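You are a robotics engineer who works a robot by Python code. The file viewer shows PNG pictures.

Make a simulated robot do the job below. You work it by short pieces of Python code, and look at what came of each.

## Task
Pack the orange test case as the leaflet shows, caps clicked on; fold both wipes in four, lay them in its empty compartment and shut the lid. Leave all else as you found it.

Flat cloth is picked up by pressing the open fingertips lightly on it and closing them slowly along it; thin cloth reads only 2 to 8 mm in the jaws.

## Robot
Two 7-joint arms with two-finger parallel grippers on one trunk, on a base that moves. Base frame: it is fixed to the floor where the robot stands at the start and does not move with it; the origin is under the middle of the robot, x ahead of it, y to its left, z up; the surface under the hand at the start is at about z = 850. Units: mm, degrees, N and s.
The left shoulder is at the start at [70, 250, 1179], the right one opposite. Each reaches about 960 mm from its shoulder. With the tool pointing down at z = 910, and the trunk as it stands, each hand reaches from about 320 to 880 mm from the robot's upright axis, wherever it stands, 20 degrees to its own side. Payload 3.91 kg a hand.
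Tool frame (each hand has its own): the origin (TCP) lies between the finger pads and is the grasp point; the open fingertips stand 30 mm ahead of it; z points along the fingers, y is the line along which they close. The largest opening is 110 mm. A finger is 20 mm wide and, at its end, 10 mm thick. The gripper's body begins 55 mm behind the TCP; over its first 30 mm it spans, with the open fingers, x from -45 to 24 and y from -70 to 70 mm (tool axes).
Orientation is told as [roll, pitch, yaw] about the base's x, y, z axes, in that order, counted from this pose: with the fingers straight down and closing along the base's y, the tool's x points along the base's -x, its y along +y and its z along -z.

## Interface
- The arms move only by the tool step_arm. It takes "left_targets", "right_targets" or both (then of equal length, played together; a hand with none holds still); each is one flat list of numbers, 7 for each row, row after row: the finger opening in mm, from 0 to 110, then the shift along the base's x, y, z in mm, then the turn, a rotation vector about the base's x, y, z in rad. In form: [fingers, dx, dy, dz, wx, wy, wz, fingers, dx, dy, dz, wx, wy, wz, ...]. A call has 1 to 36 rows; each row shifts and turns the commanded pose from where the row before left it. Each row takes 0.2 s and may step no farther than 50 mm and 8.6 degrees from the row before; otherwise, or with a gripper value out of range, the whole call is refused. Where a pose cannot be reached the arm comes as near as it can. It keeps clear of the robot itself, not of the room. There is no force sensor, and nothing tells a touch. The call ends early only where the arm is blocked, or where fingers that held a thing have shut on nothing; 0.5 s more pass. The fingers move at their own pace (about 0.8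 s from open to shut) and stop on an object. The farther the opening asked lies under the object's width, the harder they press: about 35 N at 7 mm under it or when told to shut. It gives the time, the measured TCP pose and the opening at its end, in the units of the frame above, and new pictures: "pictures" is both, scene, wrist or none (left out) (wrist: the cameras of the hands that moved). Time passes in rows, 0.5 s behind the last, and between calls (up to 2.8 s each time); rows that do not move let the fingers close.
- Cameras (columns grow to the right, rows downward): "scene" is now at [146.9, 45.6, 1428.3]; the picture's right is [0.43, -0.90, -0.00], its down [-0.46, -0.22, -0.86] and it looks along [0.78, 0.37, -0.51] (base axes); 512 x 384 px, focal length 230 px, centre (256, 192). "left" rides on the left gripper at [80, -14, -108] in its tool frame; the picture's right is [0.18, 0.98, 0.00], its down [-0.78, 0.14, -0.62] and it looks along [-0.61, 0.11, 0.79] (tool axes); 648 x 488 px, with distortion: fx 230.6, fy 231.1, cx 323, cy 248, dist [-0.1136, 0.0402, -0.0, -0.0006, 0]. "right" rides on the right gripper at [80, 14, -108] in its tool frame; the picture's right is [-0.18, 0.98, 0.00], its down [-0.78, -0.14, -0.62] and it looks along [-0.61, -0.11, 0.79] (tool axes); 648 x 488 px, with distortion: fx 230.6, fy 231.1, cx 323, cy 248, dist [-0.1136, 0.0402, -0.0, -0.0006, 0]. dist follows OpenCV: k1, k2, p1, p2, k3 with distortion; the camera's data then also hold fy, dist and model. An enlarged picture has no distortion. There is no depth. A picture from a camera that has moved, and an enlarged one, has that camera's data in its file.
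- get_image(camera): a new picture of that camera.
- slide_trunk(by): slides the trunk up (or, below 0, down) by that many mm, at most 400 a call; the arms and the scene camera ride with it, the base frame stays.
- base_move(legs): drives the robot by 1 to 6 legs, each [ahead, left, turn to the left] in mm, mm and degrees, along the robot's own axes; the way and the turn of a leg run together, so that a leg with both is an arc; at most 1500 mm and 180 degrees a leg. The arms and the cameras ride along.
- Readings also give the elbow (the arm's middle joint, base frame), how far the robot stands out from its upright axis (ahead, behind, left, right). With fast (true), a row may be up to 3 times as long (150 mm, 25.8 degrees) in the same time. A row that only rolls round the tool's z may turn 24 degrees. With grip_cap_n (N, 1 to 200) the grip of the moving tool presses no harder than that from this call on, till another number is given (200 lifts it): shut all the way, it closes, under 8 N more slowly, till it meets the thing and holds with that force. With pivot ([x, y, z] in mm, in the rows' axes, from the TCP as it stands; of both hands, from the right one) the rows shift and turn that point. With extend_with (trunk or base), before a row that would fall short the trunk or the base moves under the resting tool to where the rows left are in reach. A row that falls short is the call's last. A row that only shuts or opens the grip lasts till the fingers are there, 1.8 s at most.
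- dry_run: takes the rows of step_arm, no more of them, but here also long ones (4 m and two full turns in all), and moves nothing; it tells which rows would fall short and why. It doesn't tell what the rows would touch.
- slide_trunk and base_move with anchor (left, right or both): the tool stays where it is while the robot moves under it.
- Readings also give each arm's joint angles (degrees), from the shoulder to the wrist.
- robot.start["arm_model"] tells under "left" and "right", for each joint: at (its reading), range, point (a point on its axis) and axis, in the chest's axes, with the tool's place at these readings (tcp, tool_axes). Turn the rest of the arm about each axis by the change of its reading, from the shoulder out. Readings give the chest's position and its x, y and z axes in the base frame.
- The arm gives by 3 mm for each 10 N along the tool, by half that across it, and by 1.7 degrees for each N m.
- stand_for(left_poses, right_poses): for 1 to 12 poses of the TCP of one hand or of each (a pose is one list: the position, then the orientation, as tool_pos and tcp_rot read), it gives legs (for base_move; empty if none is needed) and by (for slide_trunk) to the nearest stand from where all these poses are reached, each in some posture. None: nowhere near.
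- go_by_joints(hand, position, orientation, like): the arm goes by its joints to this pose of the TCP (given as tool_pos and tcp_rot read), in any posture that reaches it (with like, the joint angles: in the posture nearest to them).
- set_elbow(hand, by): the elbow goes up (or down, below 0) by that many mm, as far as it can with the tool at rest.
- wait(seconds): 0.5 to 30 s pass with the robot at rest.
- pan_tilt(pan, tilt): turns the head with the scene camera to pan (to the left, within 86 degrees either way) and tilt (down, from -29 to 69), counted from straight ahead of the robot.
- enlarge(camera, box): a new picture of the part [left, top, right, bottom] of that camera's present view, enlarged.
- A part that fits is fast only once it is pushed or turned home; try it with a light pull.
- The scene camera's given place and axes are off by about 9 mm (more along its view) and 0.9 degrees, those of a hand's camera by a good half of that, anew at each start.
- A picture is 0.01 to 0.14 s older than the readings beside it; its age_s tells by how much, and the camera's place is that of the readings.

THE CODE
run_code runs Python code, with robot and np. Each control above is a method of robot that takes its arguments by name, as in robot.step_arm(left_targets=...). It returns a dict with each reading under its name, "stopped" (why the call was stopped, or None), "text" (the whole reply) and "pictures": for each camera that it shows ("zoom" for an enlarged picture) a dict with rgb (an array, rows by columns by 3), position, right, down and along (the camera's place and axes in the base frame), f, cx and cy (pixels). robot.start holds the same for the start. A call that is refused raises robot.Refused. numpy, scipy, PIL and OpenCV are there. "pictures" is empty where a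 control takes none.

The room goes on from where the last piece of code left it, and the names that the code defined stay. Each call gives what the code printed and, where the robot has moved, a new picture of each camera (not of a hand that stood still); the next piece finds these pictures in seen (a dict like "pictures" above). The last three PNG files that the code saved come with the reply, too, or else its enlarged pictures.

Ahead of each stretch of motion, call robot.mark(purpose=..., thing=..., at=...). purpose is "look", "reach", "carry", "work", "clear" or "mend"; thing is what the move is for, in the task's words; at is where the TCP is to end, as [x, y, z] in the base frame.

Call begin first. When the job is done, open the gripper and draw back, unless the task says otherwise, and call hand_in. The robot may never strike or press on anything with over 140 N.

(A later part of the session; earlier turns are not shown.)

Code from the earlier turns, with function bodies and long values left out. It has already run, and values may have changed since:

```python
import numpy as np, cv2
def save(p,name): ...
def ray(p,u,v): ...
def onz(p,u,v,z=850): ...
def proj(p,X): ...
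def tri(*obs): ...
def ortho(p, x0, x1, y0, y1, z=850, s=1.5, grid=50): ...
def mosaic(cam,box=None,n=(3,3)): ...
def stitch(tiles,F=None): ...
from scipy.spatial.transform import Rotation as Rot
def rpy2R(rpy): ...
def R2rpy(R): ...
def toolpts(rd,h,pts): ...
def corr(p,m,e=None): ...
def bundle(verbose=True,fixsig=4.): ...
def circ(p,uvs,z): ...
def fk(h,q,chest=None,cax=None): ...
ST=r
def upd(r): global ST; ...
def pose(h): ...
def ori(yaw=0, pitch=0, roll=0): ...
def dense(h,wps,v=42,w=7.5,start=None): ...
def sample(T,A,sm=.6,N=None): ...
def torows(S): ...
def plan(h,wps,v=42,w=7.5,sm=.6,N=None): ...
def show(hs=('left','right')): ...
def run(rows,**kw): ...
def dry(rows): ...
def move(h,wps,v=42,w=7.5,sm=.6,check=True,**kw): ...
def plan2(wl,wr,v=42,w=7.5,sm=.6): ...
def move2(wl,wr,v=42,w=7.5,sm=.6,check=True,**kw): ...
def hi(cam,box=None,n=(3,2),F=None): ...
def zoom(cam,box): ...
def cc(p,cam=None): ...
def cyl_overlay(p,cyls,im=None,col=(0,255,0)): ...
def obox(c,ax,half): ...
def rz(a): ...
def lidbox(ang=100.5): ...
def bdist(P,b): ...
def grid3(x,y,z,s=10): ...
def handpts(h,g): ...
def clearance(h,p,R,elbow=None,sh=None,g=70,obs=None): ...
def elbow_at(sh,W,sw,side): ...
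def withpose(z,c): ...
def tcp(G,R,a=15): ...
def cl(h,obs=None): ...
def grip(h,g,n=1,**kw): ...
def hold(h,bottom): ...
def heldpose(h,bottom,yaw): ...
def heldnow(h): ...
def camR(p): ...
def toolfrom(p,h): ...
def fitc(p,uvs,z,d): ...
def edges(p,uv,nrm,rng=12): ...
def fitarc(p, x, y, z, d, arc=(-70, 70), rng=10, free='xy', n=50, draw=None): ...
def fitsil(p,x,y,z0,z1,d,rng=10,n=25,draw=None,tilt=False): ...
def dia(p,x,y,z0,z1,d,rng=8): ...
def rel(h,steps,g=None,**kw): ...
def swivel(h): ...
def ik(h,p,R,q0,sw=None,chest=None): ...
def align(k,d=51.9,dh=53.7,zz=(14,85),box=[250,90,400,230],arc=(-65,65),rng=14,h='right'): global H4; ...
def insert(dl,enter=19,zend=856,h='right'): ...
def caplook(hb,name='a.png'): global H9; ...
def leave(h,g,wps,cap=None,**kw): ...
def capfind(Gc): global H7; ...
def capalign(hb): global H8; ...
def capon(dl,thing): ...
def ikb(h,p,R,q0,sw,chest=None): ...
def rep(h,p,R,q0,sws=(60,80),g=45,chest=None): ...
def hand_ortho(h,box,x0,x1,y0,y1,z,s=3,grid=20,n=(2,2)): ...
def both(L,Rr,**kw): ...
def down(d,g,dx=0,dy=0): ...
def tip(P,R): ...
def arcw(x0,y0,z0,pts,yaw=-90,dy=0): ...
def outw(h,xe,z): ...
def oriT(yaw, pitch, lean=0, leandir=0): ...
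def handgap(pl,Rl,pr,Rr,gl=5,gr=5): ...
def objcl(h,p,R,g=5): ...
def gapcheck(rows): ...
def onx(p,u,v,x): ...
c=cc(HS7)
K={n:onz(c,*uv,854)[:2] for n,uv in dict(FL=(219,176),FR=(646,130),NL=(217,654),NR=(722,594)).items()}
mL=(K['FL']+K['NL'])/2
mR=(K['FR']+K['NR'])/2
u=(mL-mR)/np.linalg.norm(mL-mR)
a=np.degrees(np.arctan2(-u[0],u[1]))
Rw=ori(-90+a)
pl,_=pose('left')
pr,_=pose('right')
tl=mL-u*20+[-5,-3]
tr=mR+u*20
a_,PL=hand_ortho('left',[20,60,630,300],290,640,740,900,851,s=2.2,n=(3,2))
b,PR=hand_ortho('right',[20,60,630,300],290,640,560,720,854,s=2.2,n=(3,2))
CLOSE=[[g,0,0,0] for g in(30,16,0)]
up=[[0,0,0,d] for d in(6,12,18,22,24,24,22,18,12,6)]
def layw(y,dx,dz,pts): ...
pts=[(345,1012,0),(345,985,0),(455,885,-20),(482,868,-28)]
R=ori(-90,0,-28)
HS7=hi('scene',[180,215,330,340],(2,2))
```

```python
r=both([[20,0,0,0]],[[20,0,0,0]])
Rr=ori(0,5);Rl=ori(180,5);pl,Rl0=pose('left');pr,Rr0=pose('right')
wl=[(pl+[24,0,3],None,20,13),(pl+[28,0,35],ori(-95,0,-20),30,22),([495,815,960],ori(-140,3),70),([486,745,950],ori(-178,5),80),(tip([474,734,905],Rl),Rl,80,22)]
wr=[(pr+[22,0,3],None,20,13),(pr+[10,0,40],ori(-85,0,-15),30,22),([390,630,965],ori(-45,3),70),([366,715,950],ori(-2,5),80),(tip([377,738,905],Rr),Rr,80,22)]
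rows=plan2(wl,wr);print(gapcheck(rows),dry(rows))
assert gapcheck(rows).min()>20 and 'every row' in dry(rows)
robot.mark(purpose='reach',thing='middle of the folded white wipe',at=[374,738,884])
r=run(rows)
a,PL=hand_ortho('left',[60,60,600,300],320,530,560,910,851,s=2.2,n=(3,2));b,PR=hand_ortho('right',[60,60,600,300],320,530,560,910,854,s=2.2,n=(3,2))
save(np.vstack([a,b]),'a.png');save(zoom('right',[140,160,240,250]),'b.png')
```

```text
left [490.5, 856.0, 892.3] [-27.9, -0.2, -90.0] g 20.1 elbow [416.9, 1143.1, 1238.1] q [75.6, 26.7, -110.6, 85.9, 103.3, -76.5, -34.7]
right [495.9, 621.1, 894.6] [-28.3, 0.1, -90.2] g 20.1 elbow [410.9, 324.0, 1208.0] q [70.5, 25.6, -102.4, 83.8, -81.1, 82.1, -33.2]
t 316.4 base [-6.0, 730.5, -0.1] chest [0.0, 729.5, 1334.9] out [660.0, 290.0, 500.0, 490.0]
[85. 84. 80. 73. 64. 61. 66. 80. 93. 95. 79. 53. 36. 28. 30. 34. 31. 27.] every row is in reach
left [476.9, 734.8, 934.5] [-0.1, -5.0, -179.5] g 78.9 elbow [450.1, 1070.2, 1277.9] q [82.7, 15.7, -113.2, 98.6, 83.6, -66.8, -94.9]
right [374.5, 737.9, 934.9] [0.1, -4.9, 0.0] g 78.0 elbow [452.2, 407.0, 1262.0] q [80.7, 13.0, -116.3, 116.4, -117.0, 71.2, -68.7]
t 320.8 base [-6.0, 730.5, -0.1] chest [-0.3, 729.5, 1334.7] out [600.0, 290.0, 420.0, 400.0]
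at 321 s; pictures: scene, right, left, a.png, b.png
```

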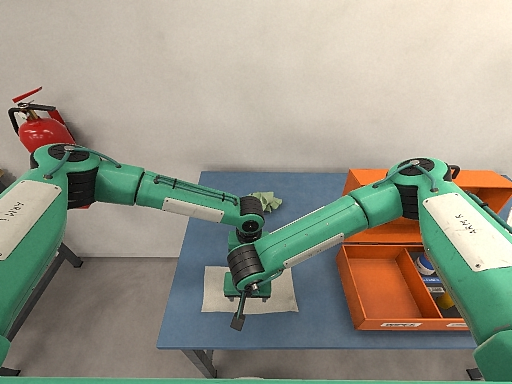

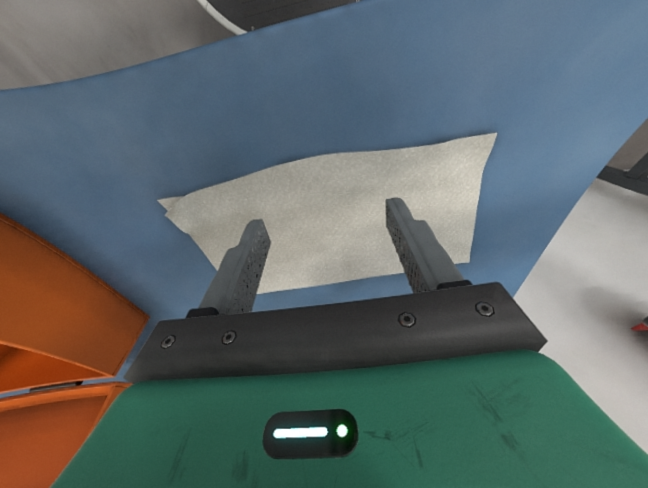

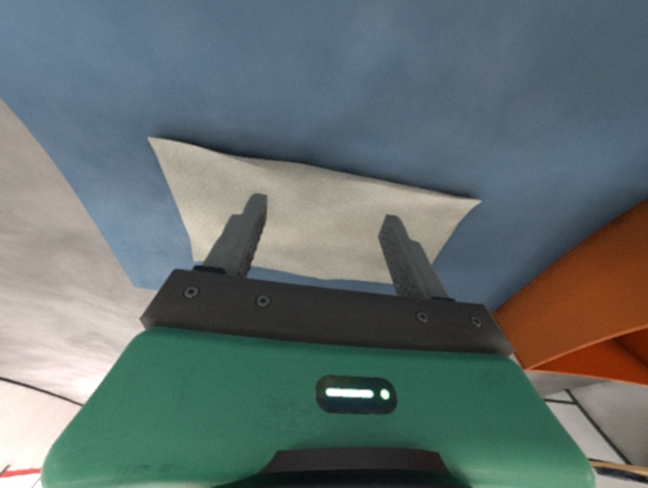

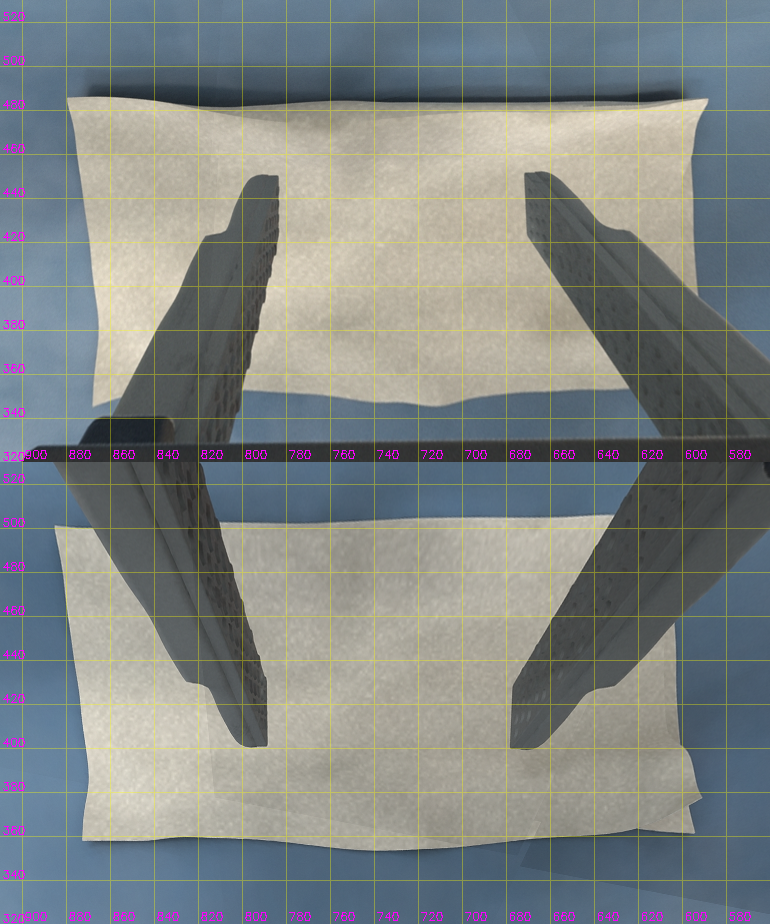

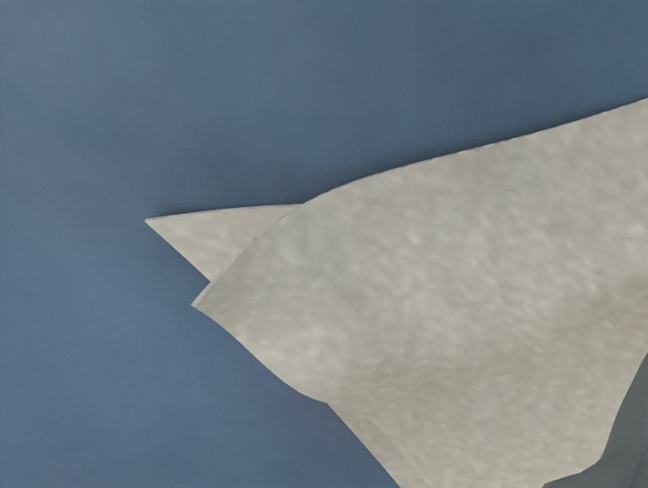

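```python
import inspect
show()
```

```text
left [476.9, 734.8, 934.5] [-0.1, -5.0, -179.5] g 78.9 elbow [450.1, 1070.2, 1277.9] q [82.7, 15.7, -113.2, 98.6, 83.6, -66.8, -94.9]
right [374.5, 737.9, 934.9] [0.1, -4.9, 0.0] g 78.0 elbow [452.2, 407.0, 1262.0] q [80.7, 13.0, -116.3, 116.4, -117.0, 71.2, -68.7]
t 320.8 base [-6.0, 730.5, -0.1] chest [-0.3, 729.5, 1334.7] out [600.0, 290.0, 420.0, 400.0]
at 321 s; pictures: none, as the robot has not moved
```

```python
ps=hi('scene',[60,60,452,384],(2,2),600);save(ps,'s.png')
pr=robot.get_image(camera='right')['pictures']['right'];pl=robot.get_image(camera='left')['pictures']['left']
save(np.hstack([pl['rgb'],pr['rgb']]),'h.png')
o=ortho(cc(ps),280,950,480,980,z=854,s=1.6);save(o,'o.png')
```

```text
at 321 s; pictures: s.png, h.png, o.png
```

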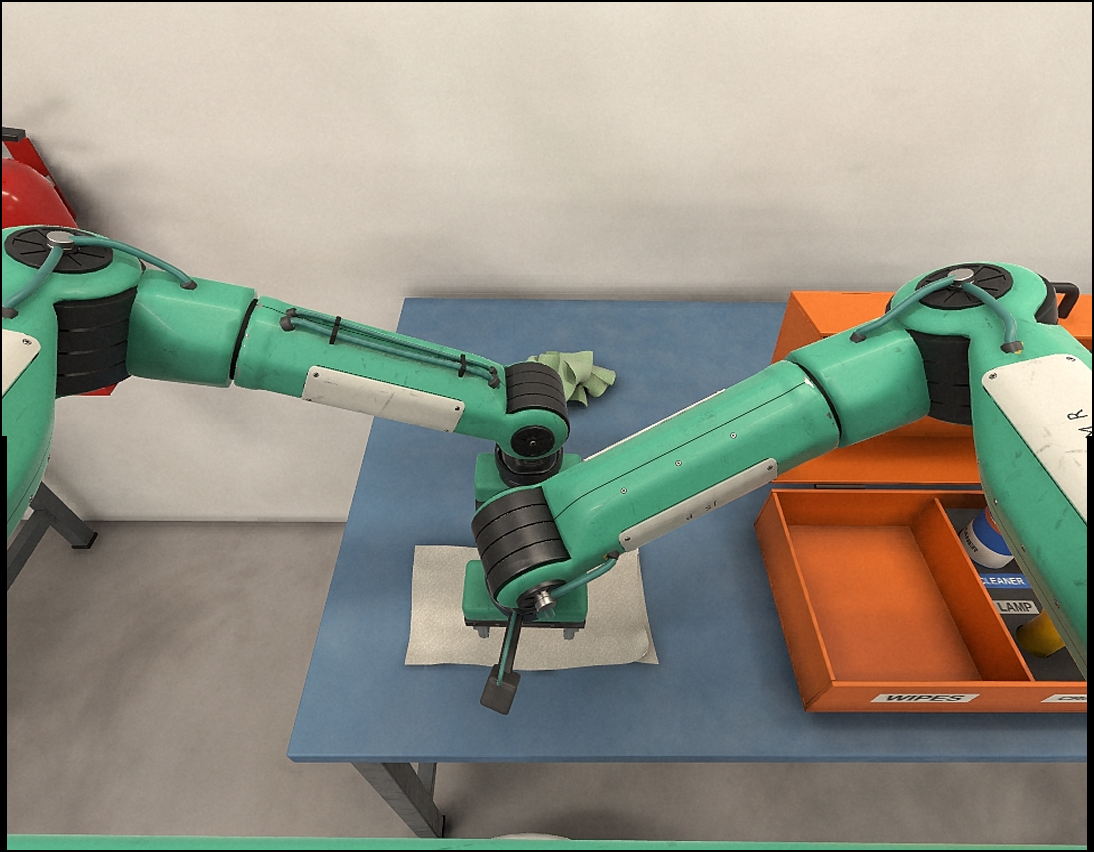

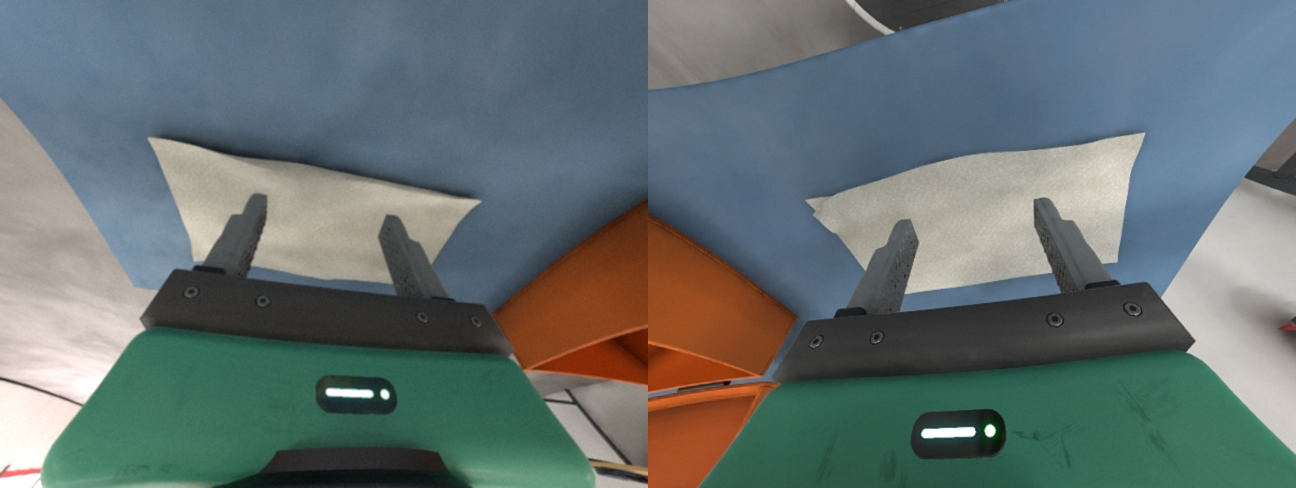

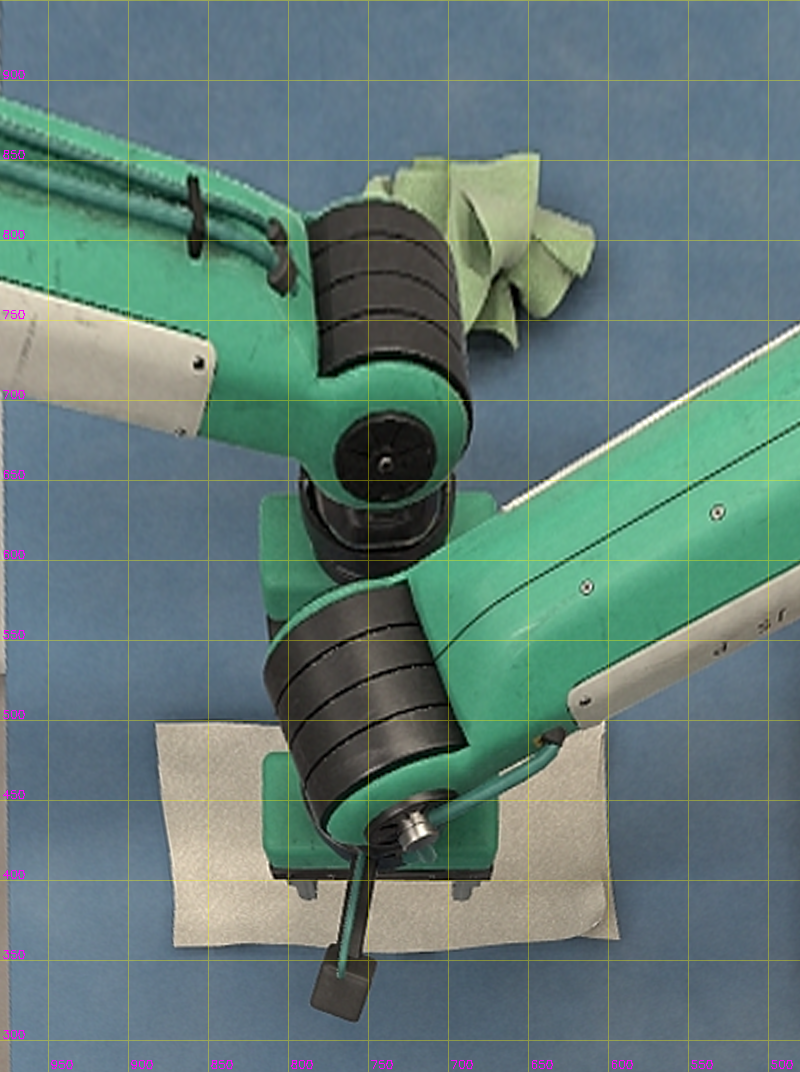

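```python
robot.mark(purpose='reach',thing='middle of the folded white wipe',at=[373,738,880])
pl_,_=pose('left');pr_,_=pose('right')
dl=pl_[2]-878.3;dr=pr_[2]-879.7
L=down(dl,80,-6.5,-1.3);Rr=down(dr,80,-2,0)
f=lambda S:np.array([[*s,0,0,0] for s in S],float)
print(gapcheck({'left':f(L),'right':f(Rr)}))
both(L,Rr)
pr=robot.get_image(camera='right')['pictures']['right'];pl=robot.get_image(camera='left')['pictures']['left']
```

```text
[24. 22. 22. 22. 22.]
left [470.7, 732.8, 882.8] [0.4, -4.8, -179.6] g 78.9 elbow [444.8, 1060.9, 1243.0] q [77.6, 14.3, -115.1, 94.6, 79.3, -63.6, -95.2]
right [372.6, 738.8, 884.2] [0.1, -5.0, 0.0] g 78.0 elbow [444.8, 414.0, 1230.2] q [75.9, 11.9, -119.4, 111.5, -122.0, 68.3, -69.0]
t 322.0 base [-6.0, 730.5, -0.1] chest [-2.5, 729.8, 1335.3] out [600.0, 290.0, 410.0, 390.0]
at 322 s; pictures: scene, right, left
```

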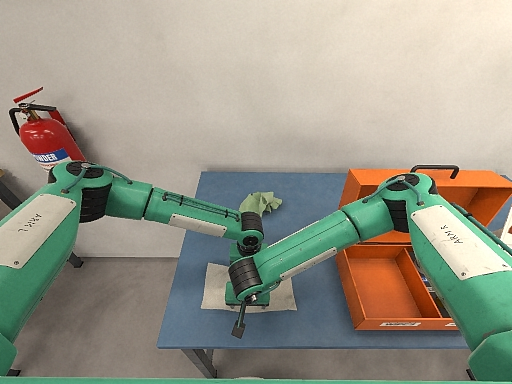

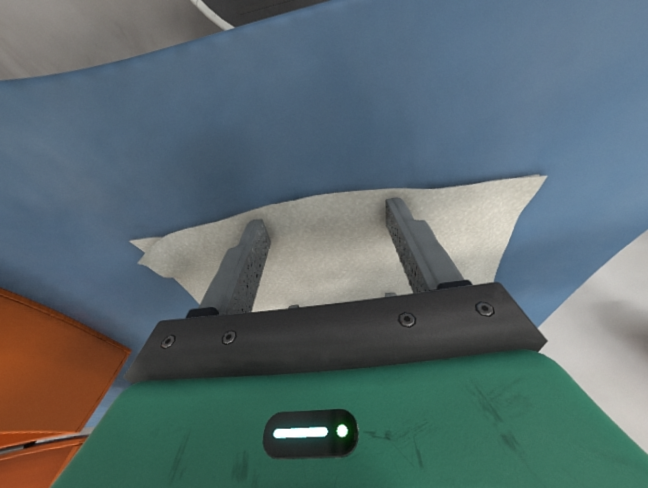

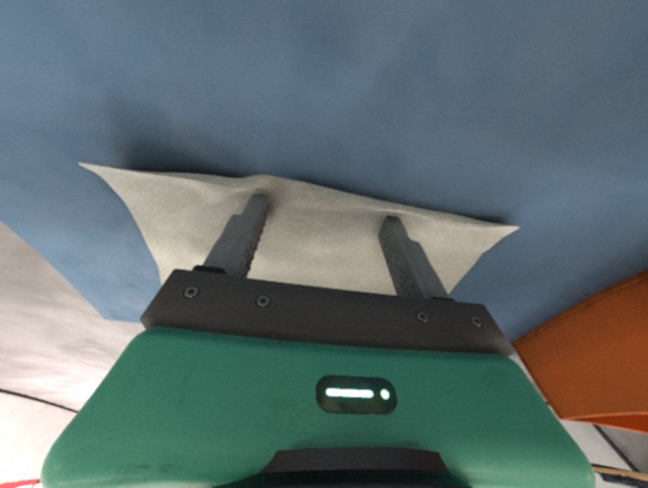

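```python
robot.mark(purpose='work',thing='pinch both layers of the white wipe',at=[373,738,882])
S=[[g,0,0,0] for g in (64,48,34)]
both(S,S)
save(zoom('right',[200,130,460,325]),'z.png')
```

```text
left [470.7, 731.6, 882.7] [0.2, -4.8, -179.7] g 33.6 elbow [445.0, 1060.0, 1243.0] q [77.6, 14.2, -115.0, 94.5, 79.4, -63.8, -95.3]
right [372.6, 739.1, 884.2] [0.2, -5.0, -0.1] g 33.3 elbow [445.0, 415.0, 1229.2] q [75.9, 11.8, -119.3, 111.5, -121.9, 68.3, -69.0]
t 324.2 base [-6.0, 730.5, -0.1] chest [-2.4, 729.4, 1334.9] out [600.0, 290.0, 410.0, 390.0]
at 324 s; pictures: scene, right, left, z.png
```

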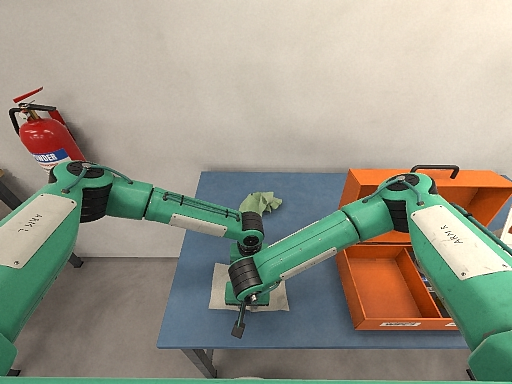

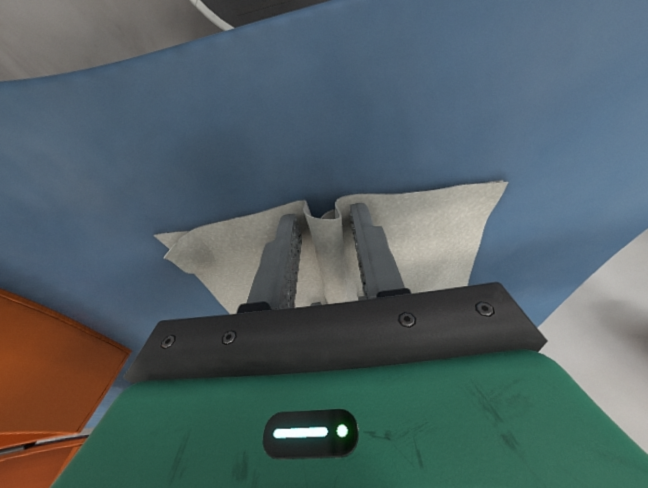

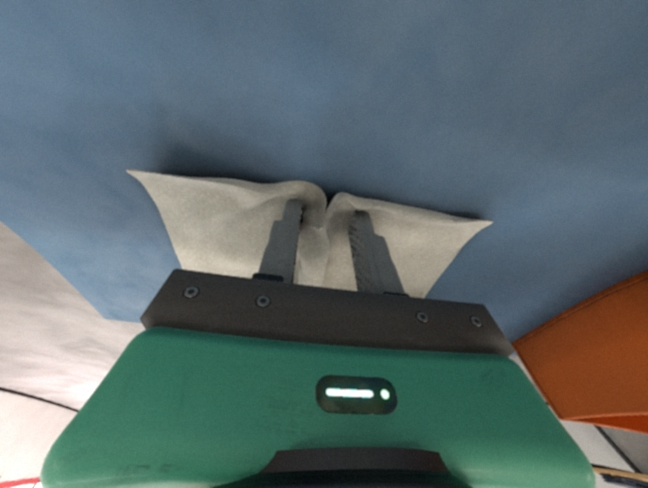

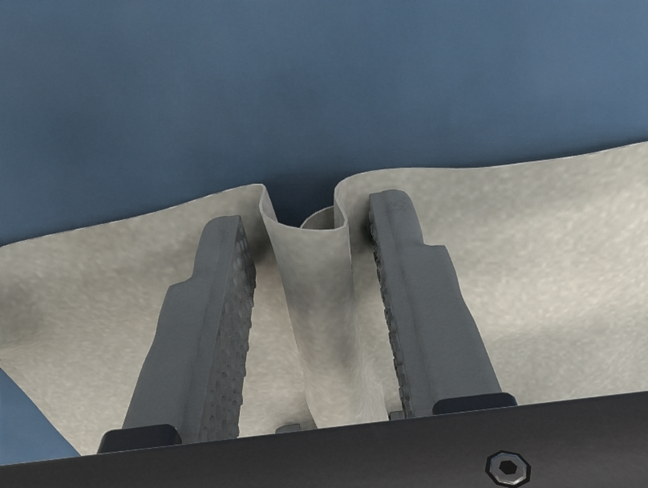

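```python
a=zoom('right',[270,170,378,251]);b=zoom('left',[262,160,392,258])
save(np.hstack([a['rgb'],b['rgb']]),'z.png')
```

```text
at 324 s; pictures: z.png
```

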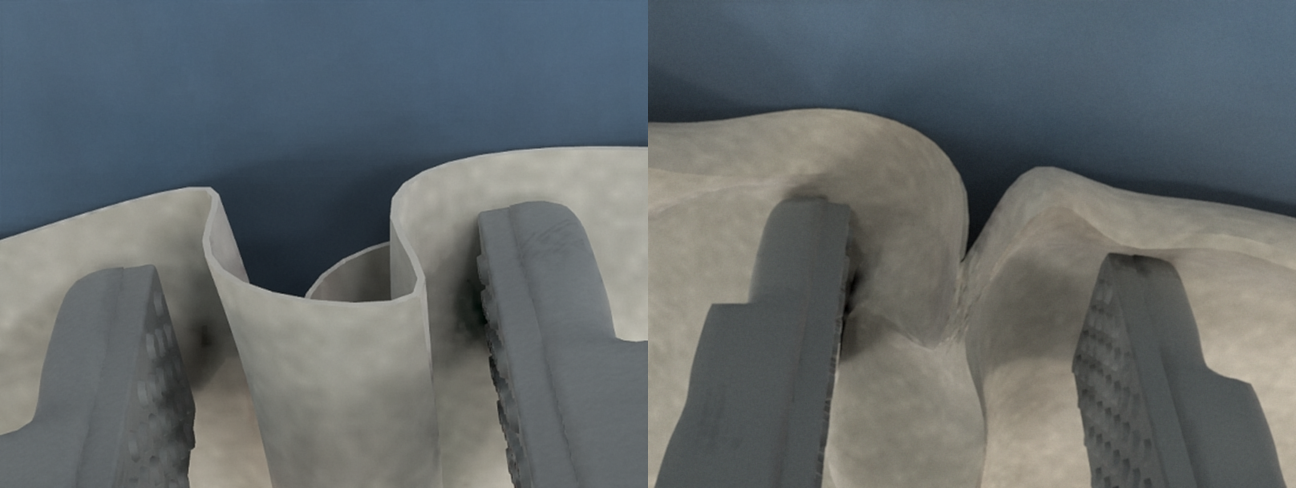

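```python
S=[[g,0,0,0] for g in (22,12,0)]
both(S,S)
a=zoom('right',[270,170,378,251]);b=zoom('left',[262,160,392,258])
save(np.hstack([a['rgb'],b['rgb']]),'z.png')
```

```text
left [470.2, 731.7, 882.7] [0.0, -4.6, -179.7] g 4.5 elbow [445.9, 1059.0, 1243.0] q [77.6, 14.1, -115.1, 94.6, 79.2, -64.0, -95.0]
right [372.7, 738.8, 884.2] [0.3, -5.1, -0.1] g 4.8 elbow [445.0, 414.0, 1228.9] q [75.9, 11.9, -119.4, 111.6, -122.2, 68.2, -68.9]
t 330.4 base [-6.0, 730.5, -0.1] chest [-2.3, 729.4, 1334.9] out [600.0, 290.0, 410.0, 390.0]
at 330 s; pictures: scene, right, left, z.png
```

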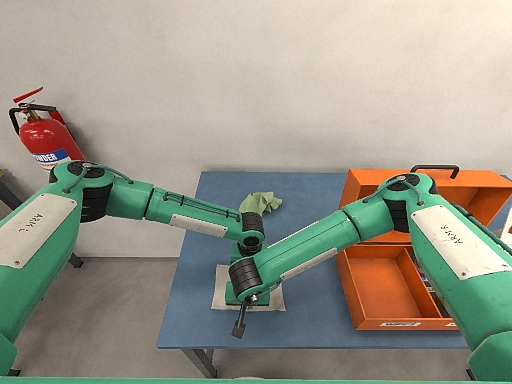

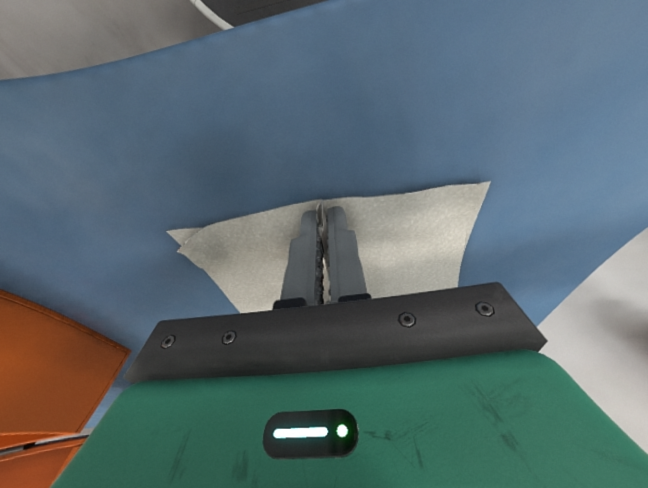

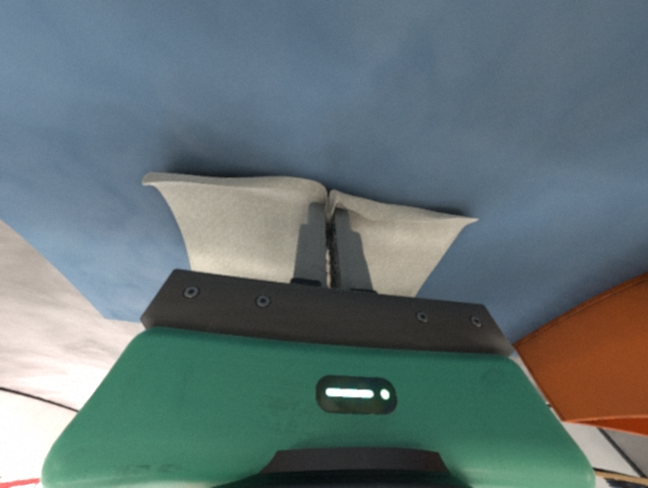

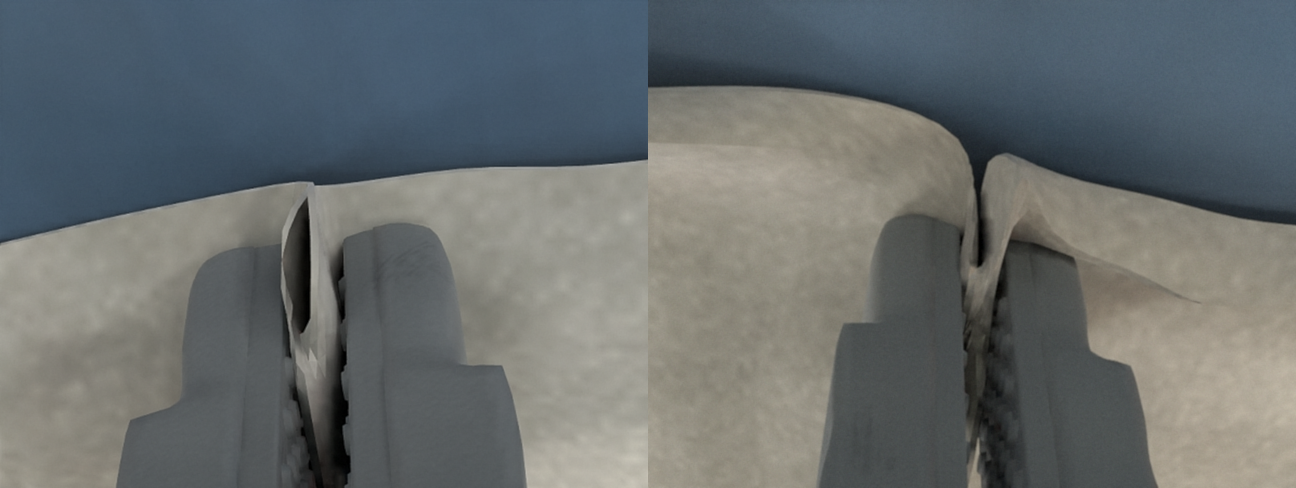

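```python
robot.mark(purpose='work',thing='lift the white wipe by its middle line (second fold)',at=[373,738,1060])
S=[[0,0,0,d] for d in (6,12,16,14,8)]
both(S,S)
a=zoom('right',[190,110,460,312]);b=zoom('left',[190,110,460,312])
save(np.hstack([a['rgb'],b['rgb']]),'z.png')
```

```text
left [469.9, 732.8, 934.2] [0.0, -5.0, -179.8] g 2.7 elbow [450.0, 1070.1, 1276.0] q [82.5, 15.7, -113.1, 99.6, 82.9, -66.9, -93.9]
right [372.5, 738.2, 935.3] [0.2, -5.0, -0.1] g 3.6 elbow [451.0, 406.9, 1260.9] q [80.5, 13.0, -116.1, 116.7, -117.4, 71.5, -68.3]
t 331.9 base [-6.0, 730.5, -0.1] chest [-0.4, 729.5, 1334.6] out [600.0, 290.0, 420.0, 400.0]
at 332 s; pictures: scene, right, left, z.png
```

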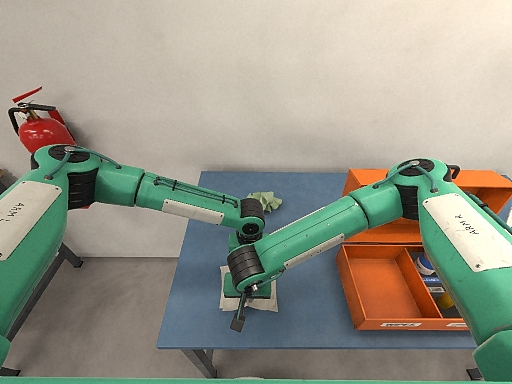

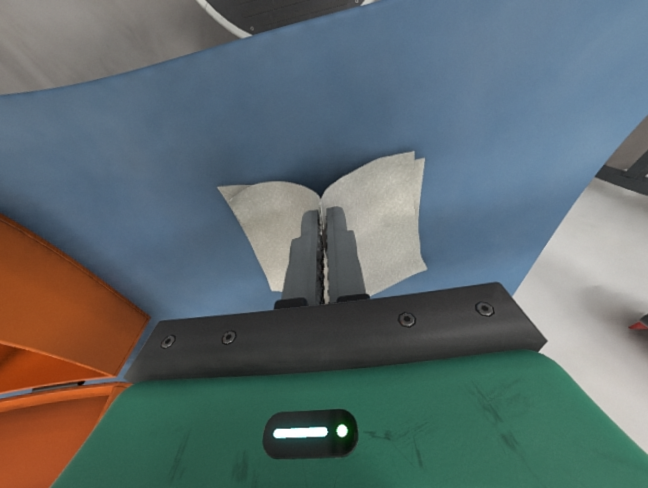

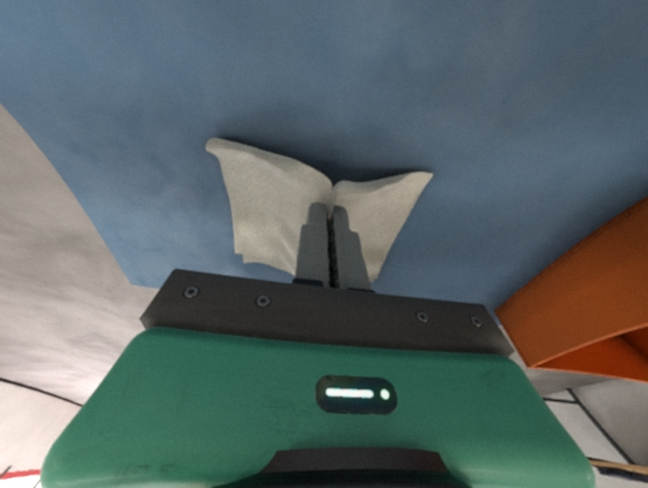

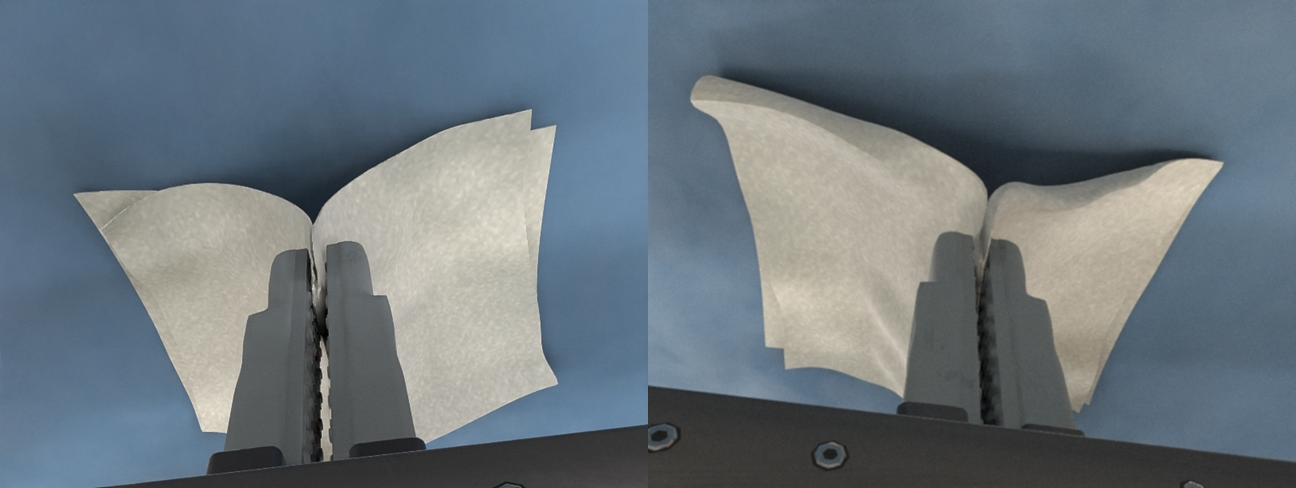

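```python
OFFL=np.array([-6.,-4.,-1.])
def pairw(cx,cy,z,th,lean=0,sp=96,pitch=5,g=0,v=None,leandir=0):
    u=np.array([np.cos(np.radians(th)),np.sin(np.radians(th)),0]);c=np.array([cx,cy,z],float)
    Rl=oriT(180+th,pitch,lean,leandir);Rr=oriT(th,pitch,lean,leandir)
    e=() if v is None else (v,)
    return (tip(c+u*sp/2+OFFL,Rl),Rl,g,*e),(tip(c-u*sp/2,Rr),Rr,g,*e)
def dense_pair(specs):
    W=[pairw(*s[0],**s[1]) if isinstance(s[-1],dict) else pairw(*s) for s in specs]
    return [w[0] for w in W],[w[1] for w in W]
def plan_sync(wl,wr,v=42,w=7.5,sm=.6):
    # both hands reach their k-th waypoints at the same time
    pl,Rl=pose('left');pr,Rr=pose('right');L=[];Rw=[]
    for a,b in zip(wl,wr):
        vv=a[3] if len(a)>3 else v
        da=np.linalg.norm(a[0]-pl);db=np.linalg.norm(b[0]-pr)
        ra=np.degrees(Rot.from_matrix(a[1]@Rl.T).magnitude());rb=np.degrees(Rot.from_matrix(b[1]@Rr.T).magnitude())
        t=max(da/vv,db/vv,ra/w,rb/w,.05)
        L.append((a[0],a[1],a[2],max(da,1e-3)/t));Rw.append((b[0],b[1],b[2],max(db,1e-3)/t))
        pl,Rl,pr,Rr=a[0],a[1],b[0],b[1]
    return plan2(L,Rw,v,w,sm)
specs=[(424.2,737.5,975,0)]+[(424.2-29*s,737.5+67*s,975+95*min(1,s*1.6),90*s) for s in np.linspace(1/9,1,9)]
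wl,wr=dense_pair(specs)
rows=plan_sync(wl,wr,v=32,w=7);print(len(rows['left']),gapcheck(rows));print(dry(rows))
ch=np.array(ST['chest position'])+[26,-460,0]
lay=[(421,344,1070,90,0),(508,344,1010,90,22),(508,344,962,90,22),(440,344,897,90,18),(412,344,880,90,12),(372,344,876,90,10),(362,344,900,90,8),(362,344,1000,90,0)]
ql=ST['left_joint angles'];qr=ST['right_joint angles']
for s in lay:
    a,b=pairw(*s)
    print(s,objcl('left',a[0]-OFFL,a[1],22),objcl('right',b[0],b[1],22))
    rep('left',a[0],a[1],ql,sws=(55,70),g=5,chest=ch);rep('right',b[0],b[1],[80,13,-116,116,-117,71,-150],sws=(55,70),g=5,chest=ch)
print(swivel('left'),swivel('right'))
```

```text
17 [22. 21. 20. 19. 18. 18. 18. 18. 18. 18. 18. 19. 19. 20. 21. 21. 22.]
every row is in reach
(421, 344, 1070, 90, 0) {'fing': (121, 'lidL'), 'body': (85, 'lidtop'), 'cam': (149, 'lidtop'), 'wrist': (129, 'lidtop')} {'fing': (92, 'cans'), 'body': (87, 'lidtop'), 'cam': (151, 'lidtop'), 'wrist': (130, 'lidtop')}
left [415, 391, 1099] ((91, 'lidtop'), 'body') sw55 [120, 30, -131, 133, 93, -49, 1] cl 167 | sw70 [107, 38, -117, 133, 88, -63, 2] cl 167
right [421, 293, 1100] ((87, 'lidtop'), 'body') sw55 [115, 9, -120, 120, -80, 51, -168] cl 164 | sw70 [103, 14, -109, 120, -87, 64, -166] cl 164
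(508, 344, 1010, 90, 22) {'fing': (46, 'lidL'), 'body': (33, 'lidL'), 'cam': (96, 'lidL'), 'wrist': (83, 'lidtop')} {'fing': (61, 'cans'), 'body': (45, 'lidtop'), 'cam': (101, 'cans'), 'wrist': (84, 'lidtop')}
left [491, 391, 1037] ((40, 'lidL'), 'body') sw55 [110, 28, -135, 129, 52, -52, 24] cl 123 | sw70 [98, 36, -121, 129, 52, -63, 14] cl 123
right [497, 293, 1038] ((45, 'lidtop'), 'body') sw55 [107, 6, -126, 117, -116, 55, -150] cl 120 | sw70 [96, 12, -116, 117, -119, 67, -157] cl 120
(508, 344, 962, 90, 22) {'fing': (29, 'lidbot'), 'body': (26, 'lidL'), 'cam': (87, 'lidL'), 'wrist': (78, 'lidL')} {'fing': (29, 'lidbot'), 'body': (48, 'cans'), 'cam': (56, 'cans'), 'wrist': (79, 'cans')}
left [491, 391, 989] ((33, 'lidL'), 'body') sw55 [103, 26, -137, 126, 45, -52, 27] cl 112 | sw70 [92, 34, -123, 126, 45, -62, 16] cl 112
right [497, 293, 990] ((48, 'cans'), 'body') sw55 [102, 4, -129, 114, -122, 54, -146] cl 107 | sw70 [92, 11, -119, 114, -125, 65, -155] cl 103
(440, 344, 897, 90, 18) {'fing': (33, 'caseL'), 'body': (24, 'caseL'), 'cam': (62, 'caseL'), 'wrist': (74, 'caseL')} {'fing': (39, 'div'), 'body': (29, 'cans'), 'cam': (19, 'lampo'), 'wrist': (53, 'cans')}
left [425, 391, 924] ((26, 'caseF'), 'body') sw55 [95, 23, -141, 128, 35, -55, 38] cl 127 | sw70 [84, 32, -129, 128, 36, -63, 25] cl 127
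right [431, 293, 925] ((19, 'lampo'), 'cam') sw55 [95, 0, -135, 116, -129, 54, -135] cl 98 | sw70 [86, 7, -125, 116, -131, 64, -145] cl 82
(412, 344, 880, 90, 12) {'fing': (32, 'caseL'), 'body': (11, 'caseF'), 'cam': (52, 'caseL'), 'wrist': (62, 'caseL')} {'fing': (39, 'div'), 'body': (11, 'caseF'), 'cam': (11, 'lampo'), 'wrist': (47, 'lampo')}
left [400, 391, 908] ((10, 'caseF'), 'body') sw55 [93, 22, -142, 128, 39, -51, 36] cl 116 | sw70 [83, 31, -130, 128, 40, -60, 24] cl 116
right [406, 293, 909] ((11, 'caseF'), 'body') sw55 [94, -1, -135, 115, -125, 50, -136] cl 91 | sw70 [85, 6, -126, 115, -127, 61, -146] cl 79
(372, 344, 876, 90, 10) {'fing': (11, 'caseF'), 'body': (15, 'caseF'), 'cam': (51, 'caseF'), 'wrist': (57, 'caseF')} {'fing': (10, 'caseF'), 'body': (15, 'caseF'), 'cam': (14, 'lampo'), 'wrist': (46, 'lampo')}
left [361, 391, 904] ((15, 'caseF'), 'body') sw55 [92, 20, -143, 131, 36, -53, 42] cl 110 | sw70 [82, 30, -132, 131, 38, -62, 29] cl 110
right [367, 293, 905] ((14, 'lampo'), 'cam') sw55 [94, -4, -137, 119, -127, 50, -130] cl 91 | sw70 [85, 4, -128, 119, -128, 61, -140] cl 84
(362, 344, 900, 90, 8) {'fing': (7, 'caseF'), 'body': (41, 'caseF'), 'cam': (77, 'caseF'), 'wrist': (80, 'caseF')} {'fing': (5, 'caseF'), 'body': (42, 'caseF'), 'cam': (40, 'lampo'), 'wrist': (65, 'lampo')}
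left [352, 391, 929] ((41, 'caseF'), 'body') sw55 [95, 20, -143, 134, 40, -52, 41] cl 136 | sw70 [85, 30, -131, 134, 42, -62, 28] cl 136
right [358, 293, 930] ((40, 'lampo'), 'cam') sw55 [97, -3, -134, 121, -122, 50, -132] cl 114 | sw70 [87, 4, -126, 121, -124, 61, -141] cl 95
(362, 344, 1000, 90, 0) {'fing': (66, 'caseF'), 'body': (131, 'lidL'), 'cam': (182, 'caseL'), 'wrist': (167, 'lidtop')} {'fing': (66, 'caseF'), 'body': (93, 'cans'), 'cam': (138, 'cans'), 'wrist': (148, 'cans')}
left [356, 391, 1029] ((137, 'lidL'), 'body') sw55 [110, 26, -136, 139, 71, -47, 22] cl 185 | sw70 [98, 35, -123, 139, 70, -61, 16] cl 184
right [362, 293, 1030] ((93, 'cans'), 'body') sw55 [108, 3, -125, 125, -96, 47, -150] cl 180 | sw70 [97, 10, -116, 125, -101, 60, -153] cl 148
77.8 81.2
at 332 s; pictures: scene
```

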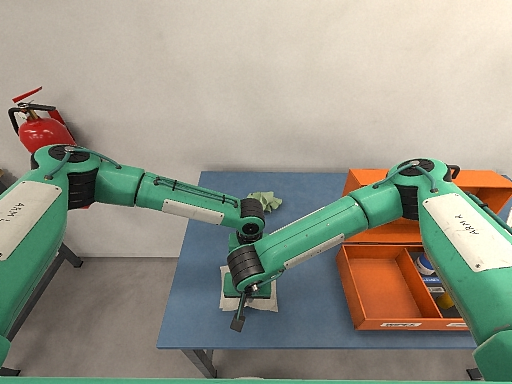

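```python
robot.mark(purpose='carry',thing='white wipe, folded in four',at=[395,754,1100])
run(rows)
ps=hi('scene',[130,120,380,360],(1,1),800);save(ps,'s.png')
```

```text
left [390.0, 851.4, 1098.8] [0.0, -5.1, -90.2] g 2.7 elbow [374.9, 1229.0, 1372.1] q [97.8, 41.3, -106.9, 133.3, 85.9, -72.3, 1.4]
right [394.7, 753.4, 1099.7] [-0.1, -5.0, 89.6] g 3.6 elbow [450.1, 382.1, 1383.8] q [97.9, 16.8, -104.7, 120.7, -91.2, 70.6, -166.3]
t 336.4 base [-6.0, 730.5, -0.1] chest [-0.7, 730.1, 1334.8] out [520.0, 290.0, 580.0, 420.0]
at 337 s; pictures: scene, right, left, s.png
```

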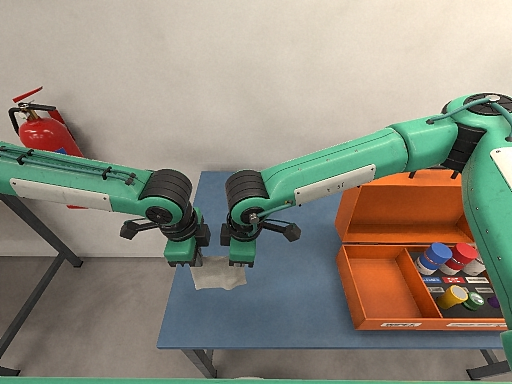

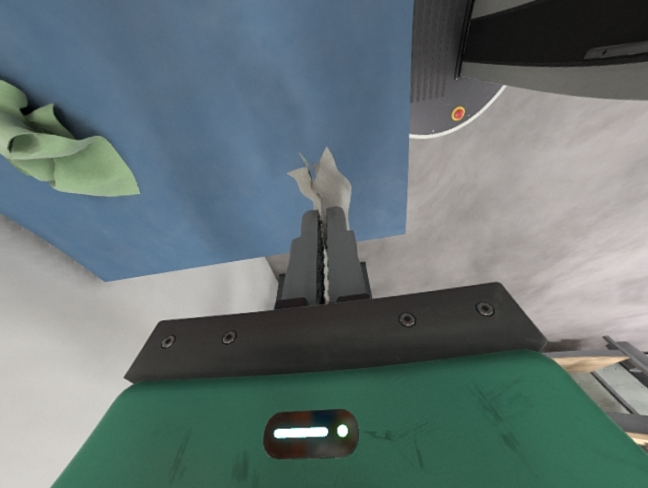

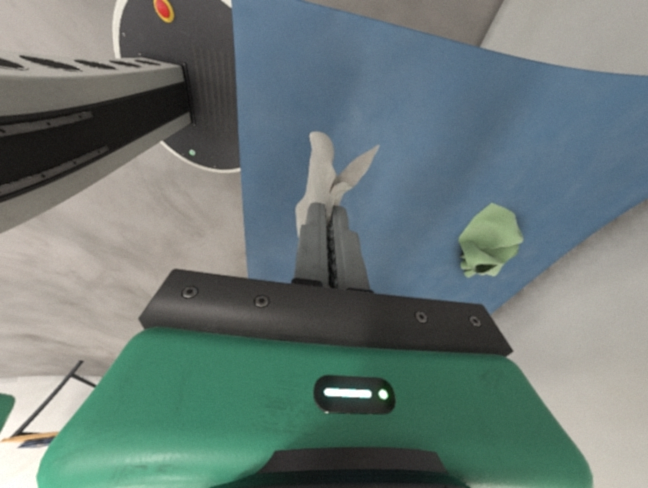

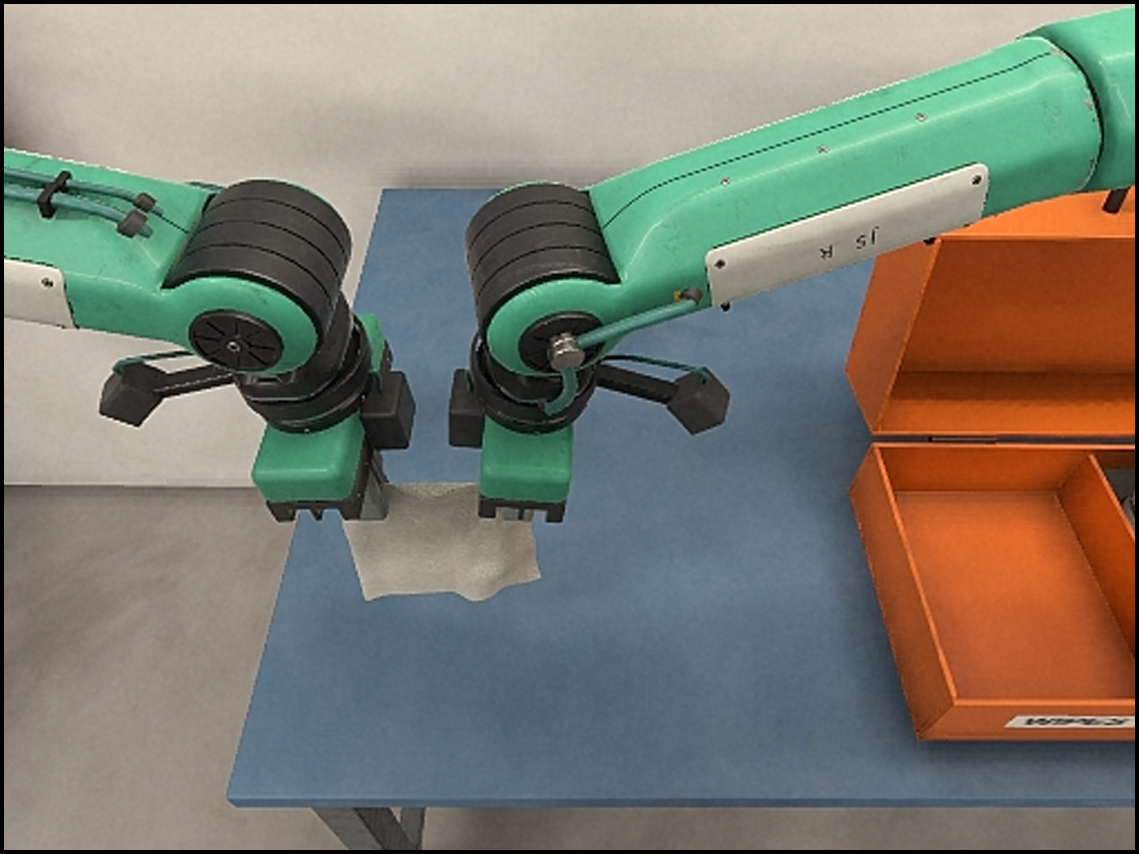

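```python
gL=zoom('left',[430,180,560,290]);gR=zoom('right',[0,60,180,220])
wL=zoom('left',[260,110,420,240]);wR=zoom('right',[250,125,390,235])
save(np.hstack([gL['rgb'],gR['rgb']]),'g.png');save(np.hstack([wL['rgb'],wR['rgb']]),'w.png')
```

```text
at 337 s; pictures: g.png, w.png
```

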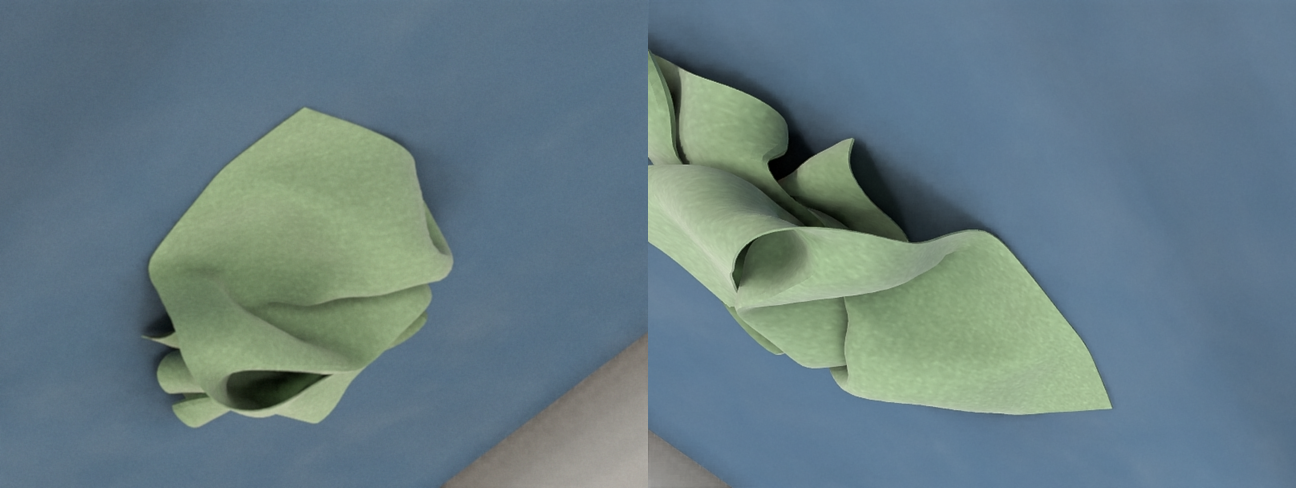

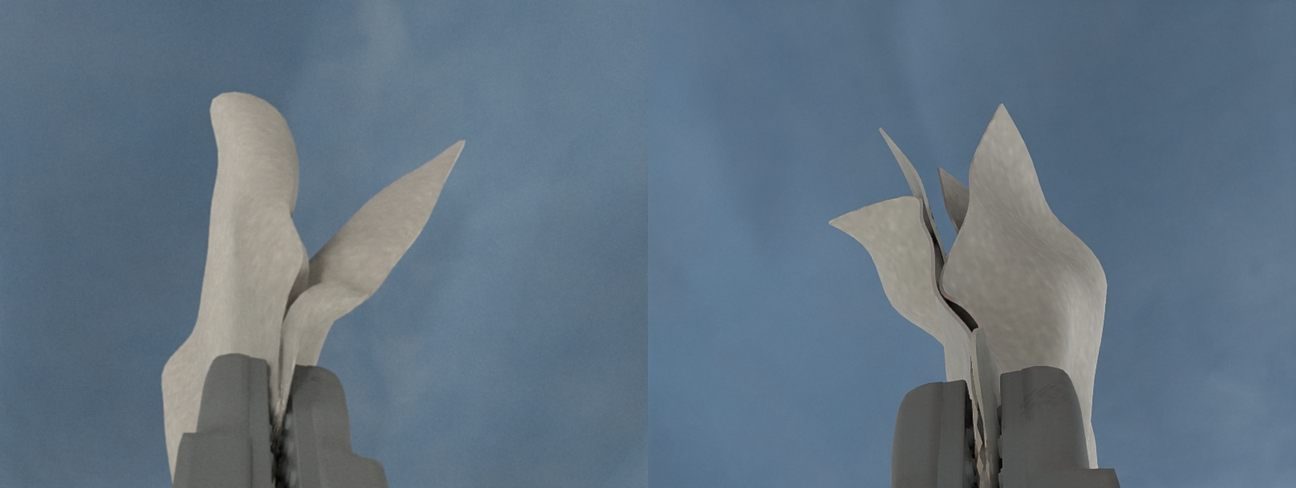

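```python
robot.mark(purpose='carry',thing='white wipe to the WIPES compartment',at=[421,299,1100])
r=upd(robot.base_move(legs=[[26,-456,0]]));show()
ps=hi('scene',[100,130,360,370],(2,2),700);save(ps,'s.png')
pr=robot.get_image(camera='right')['pictures']['right'];pl=robot.get_image(camera='left')['pictures']['left']
save(np.hstack([pl['rgb'],pr['rgb']]),'h.png')
```

```text
left [416.8, 399.3, 1099.2] [0.0, -5.1, -90.1] g 2.7 elbow [401.9, 777.1, 1371.8] q [97.8, 41.2, -106.9, 133.3, 85.9, -72.3, 1.4]
right [422.7, 301.5, 1099.9] [0.0, -5.0, 89.7] g 3.6 elbow [478.1, -69.1, 1384.1] q [97.9, 16.8, -104.7, 120.6, -91.1, 70.7, -166.4]
t 339.8 base [22.3, 278.7, -0.1] chest [26.6, 277.3, 1334.6] out [520.0, 290.0, 580.0, 420.0]
at 341 s; pictures: scene, right, left, s.png, h.png
```

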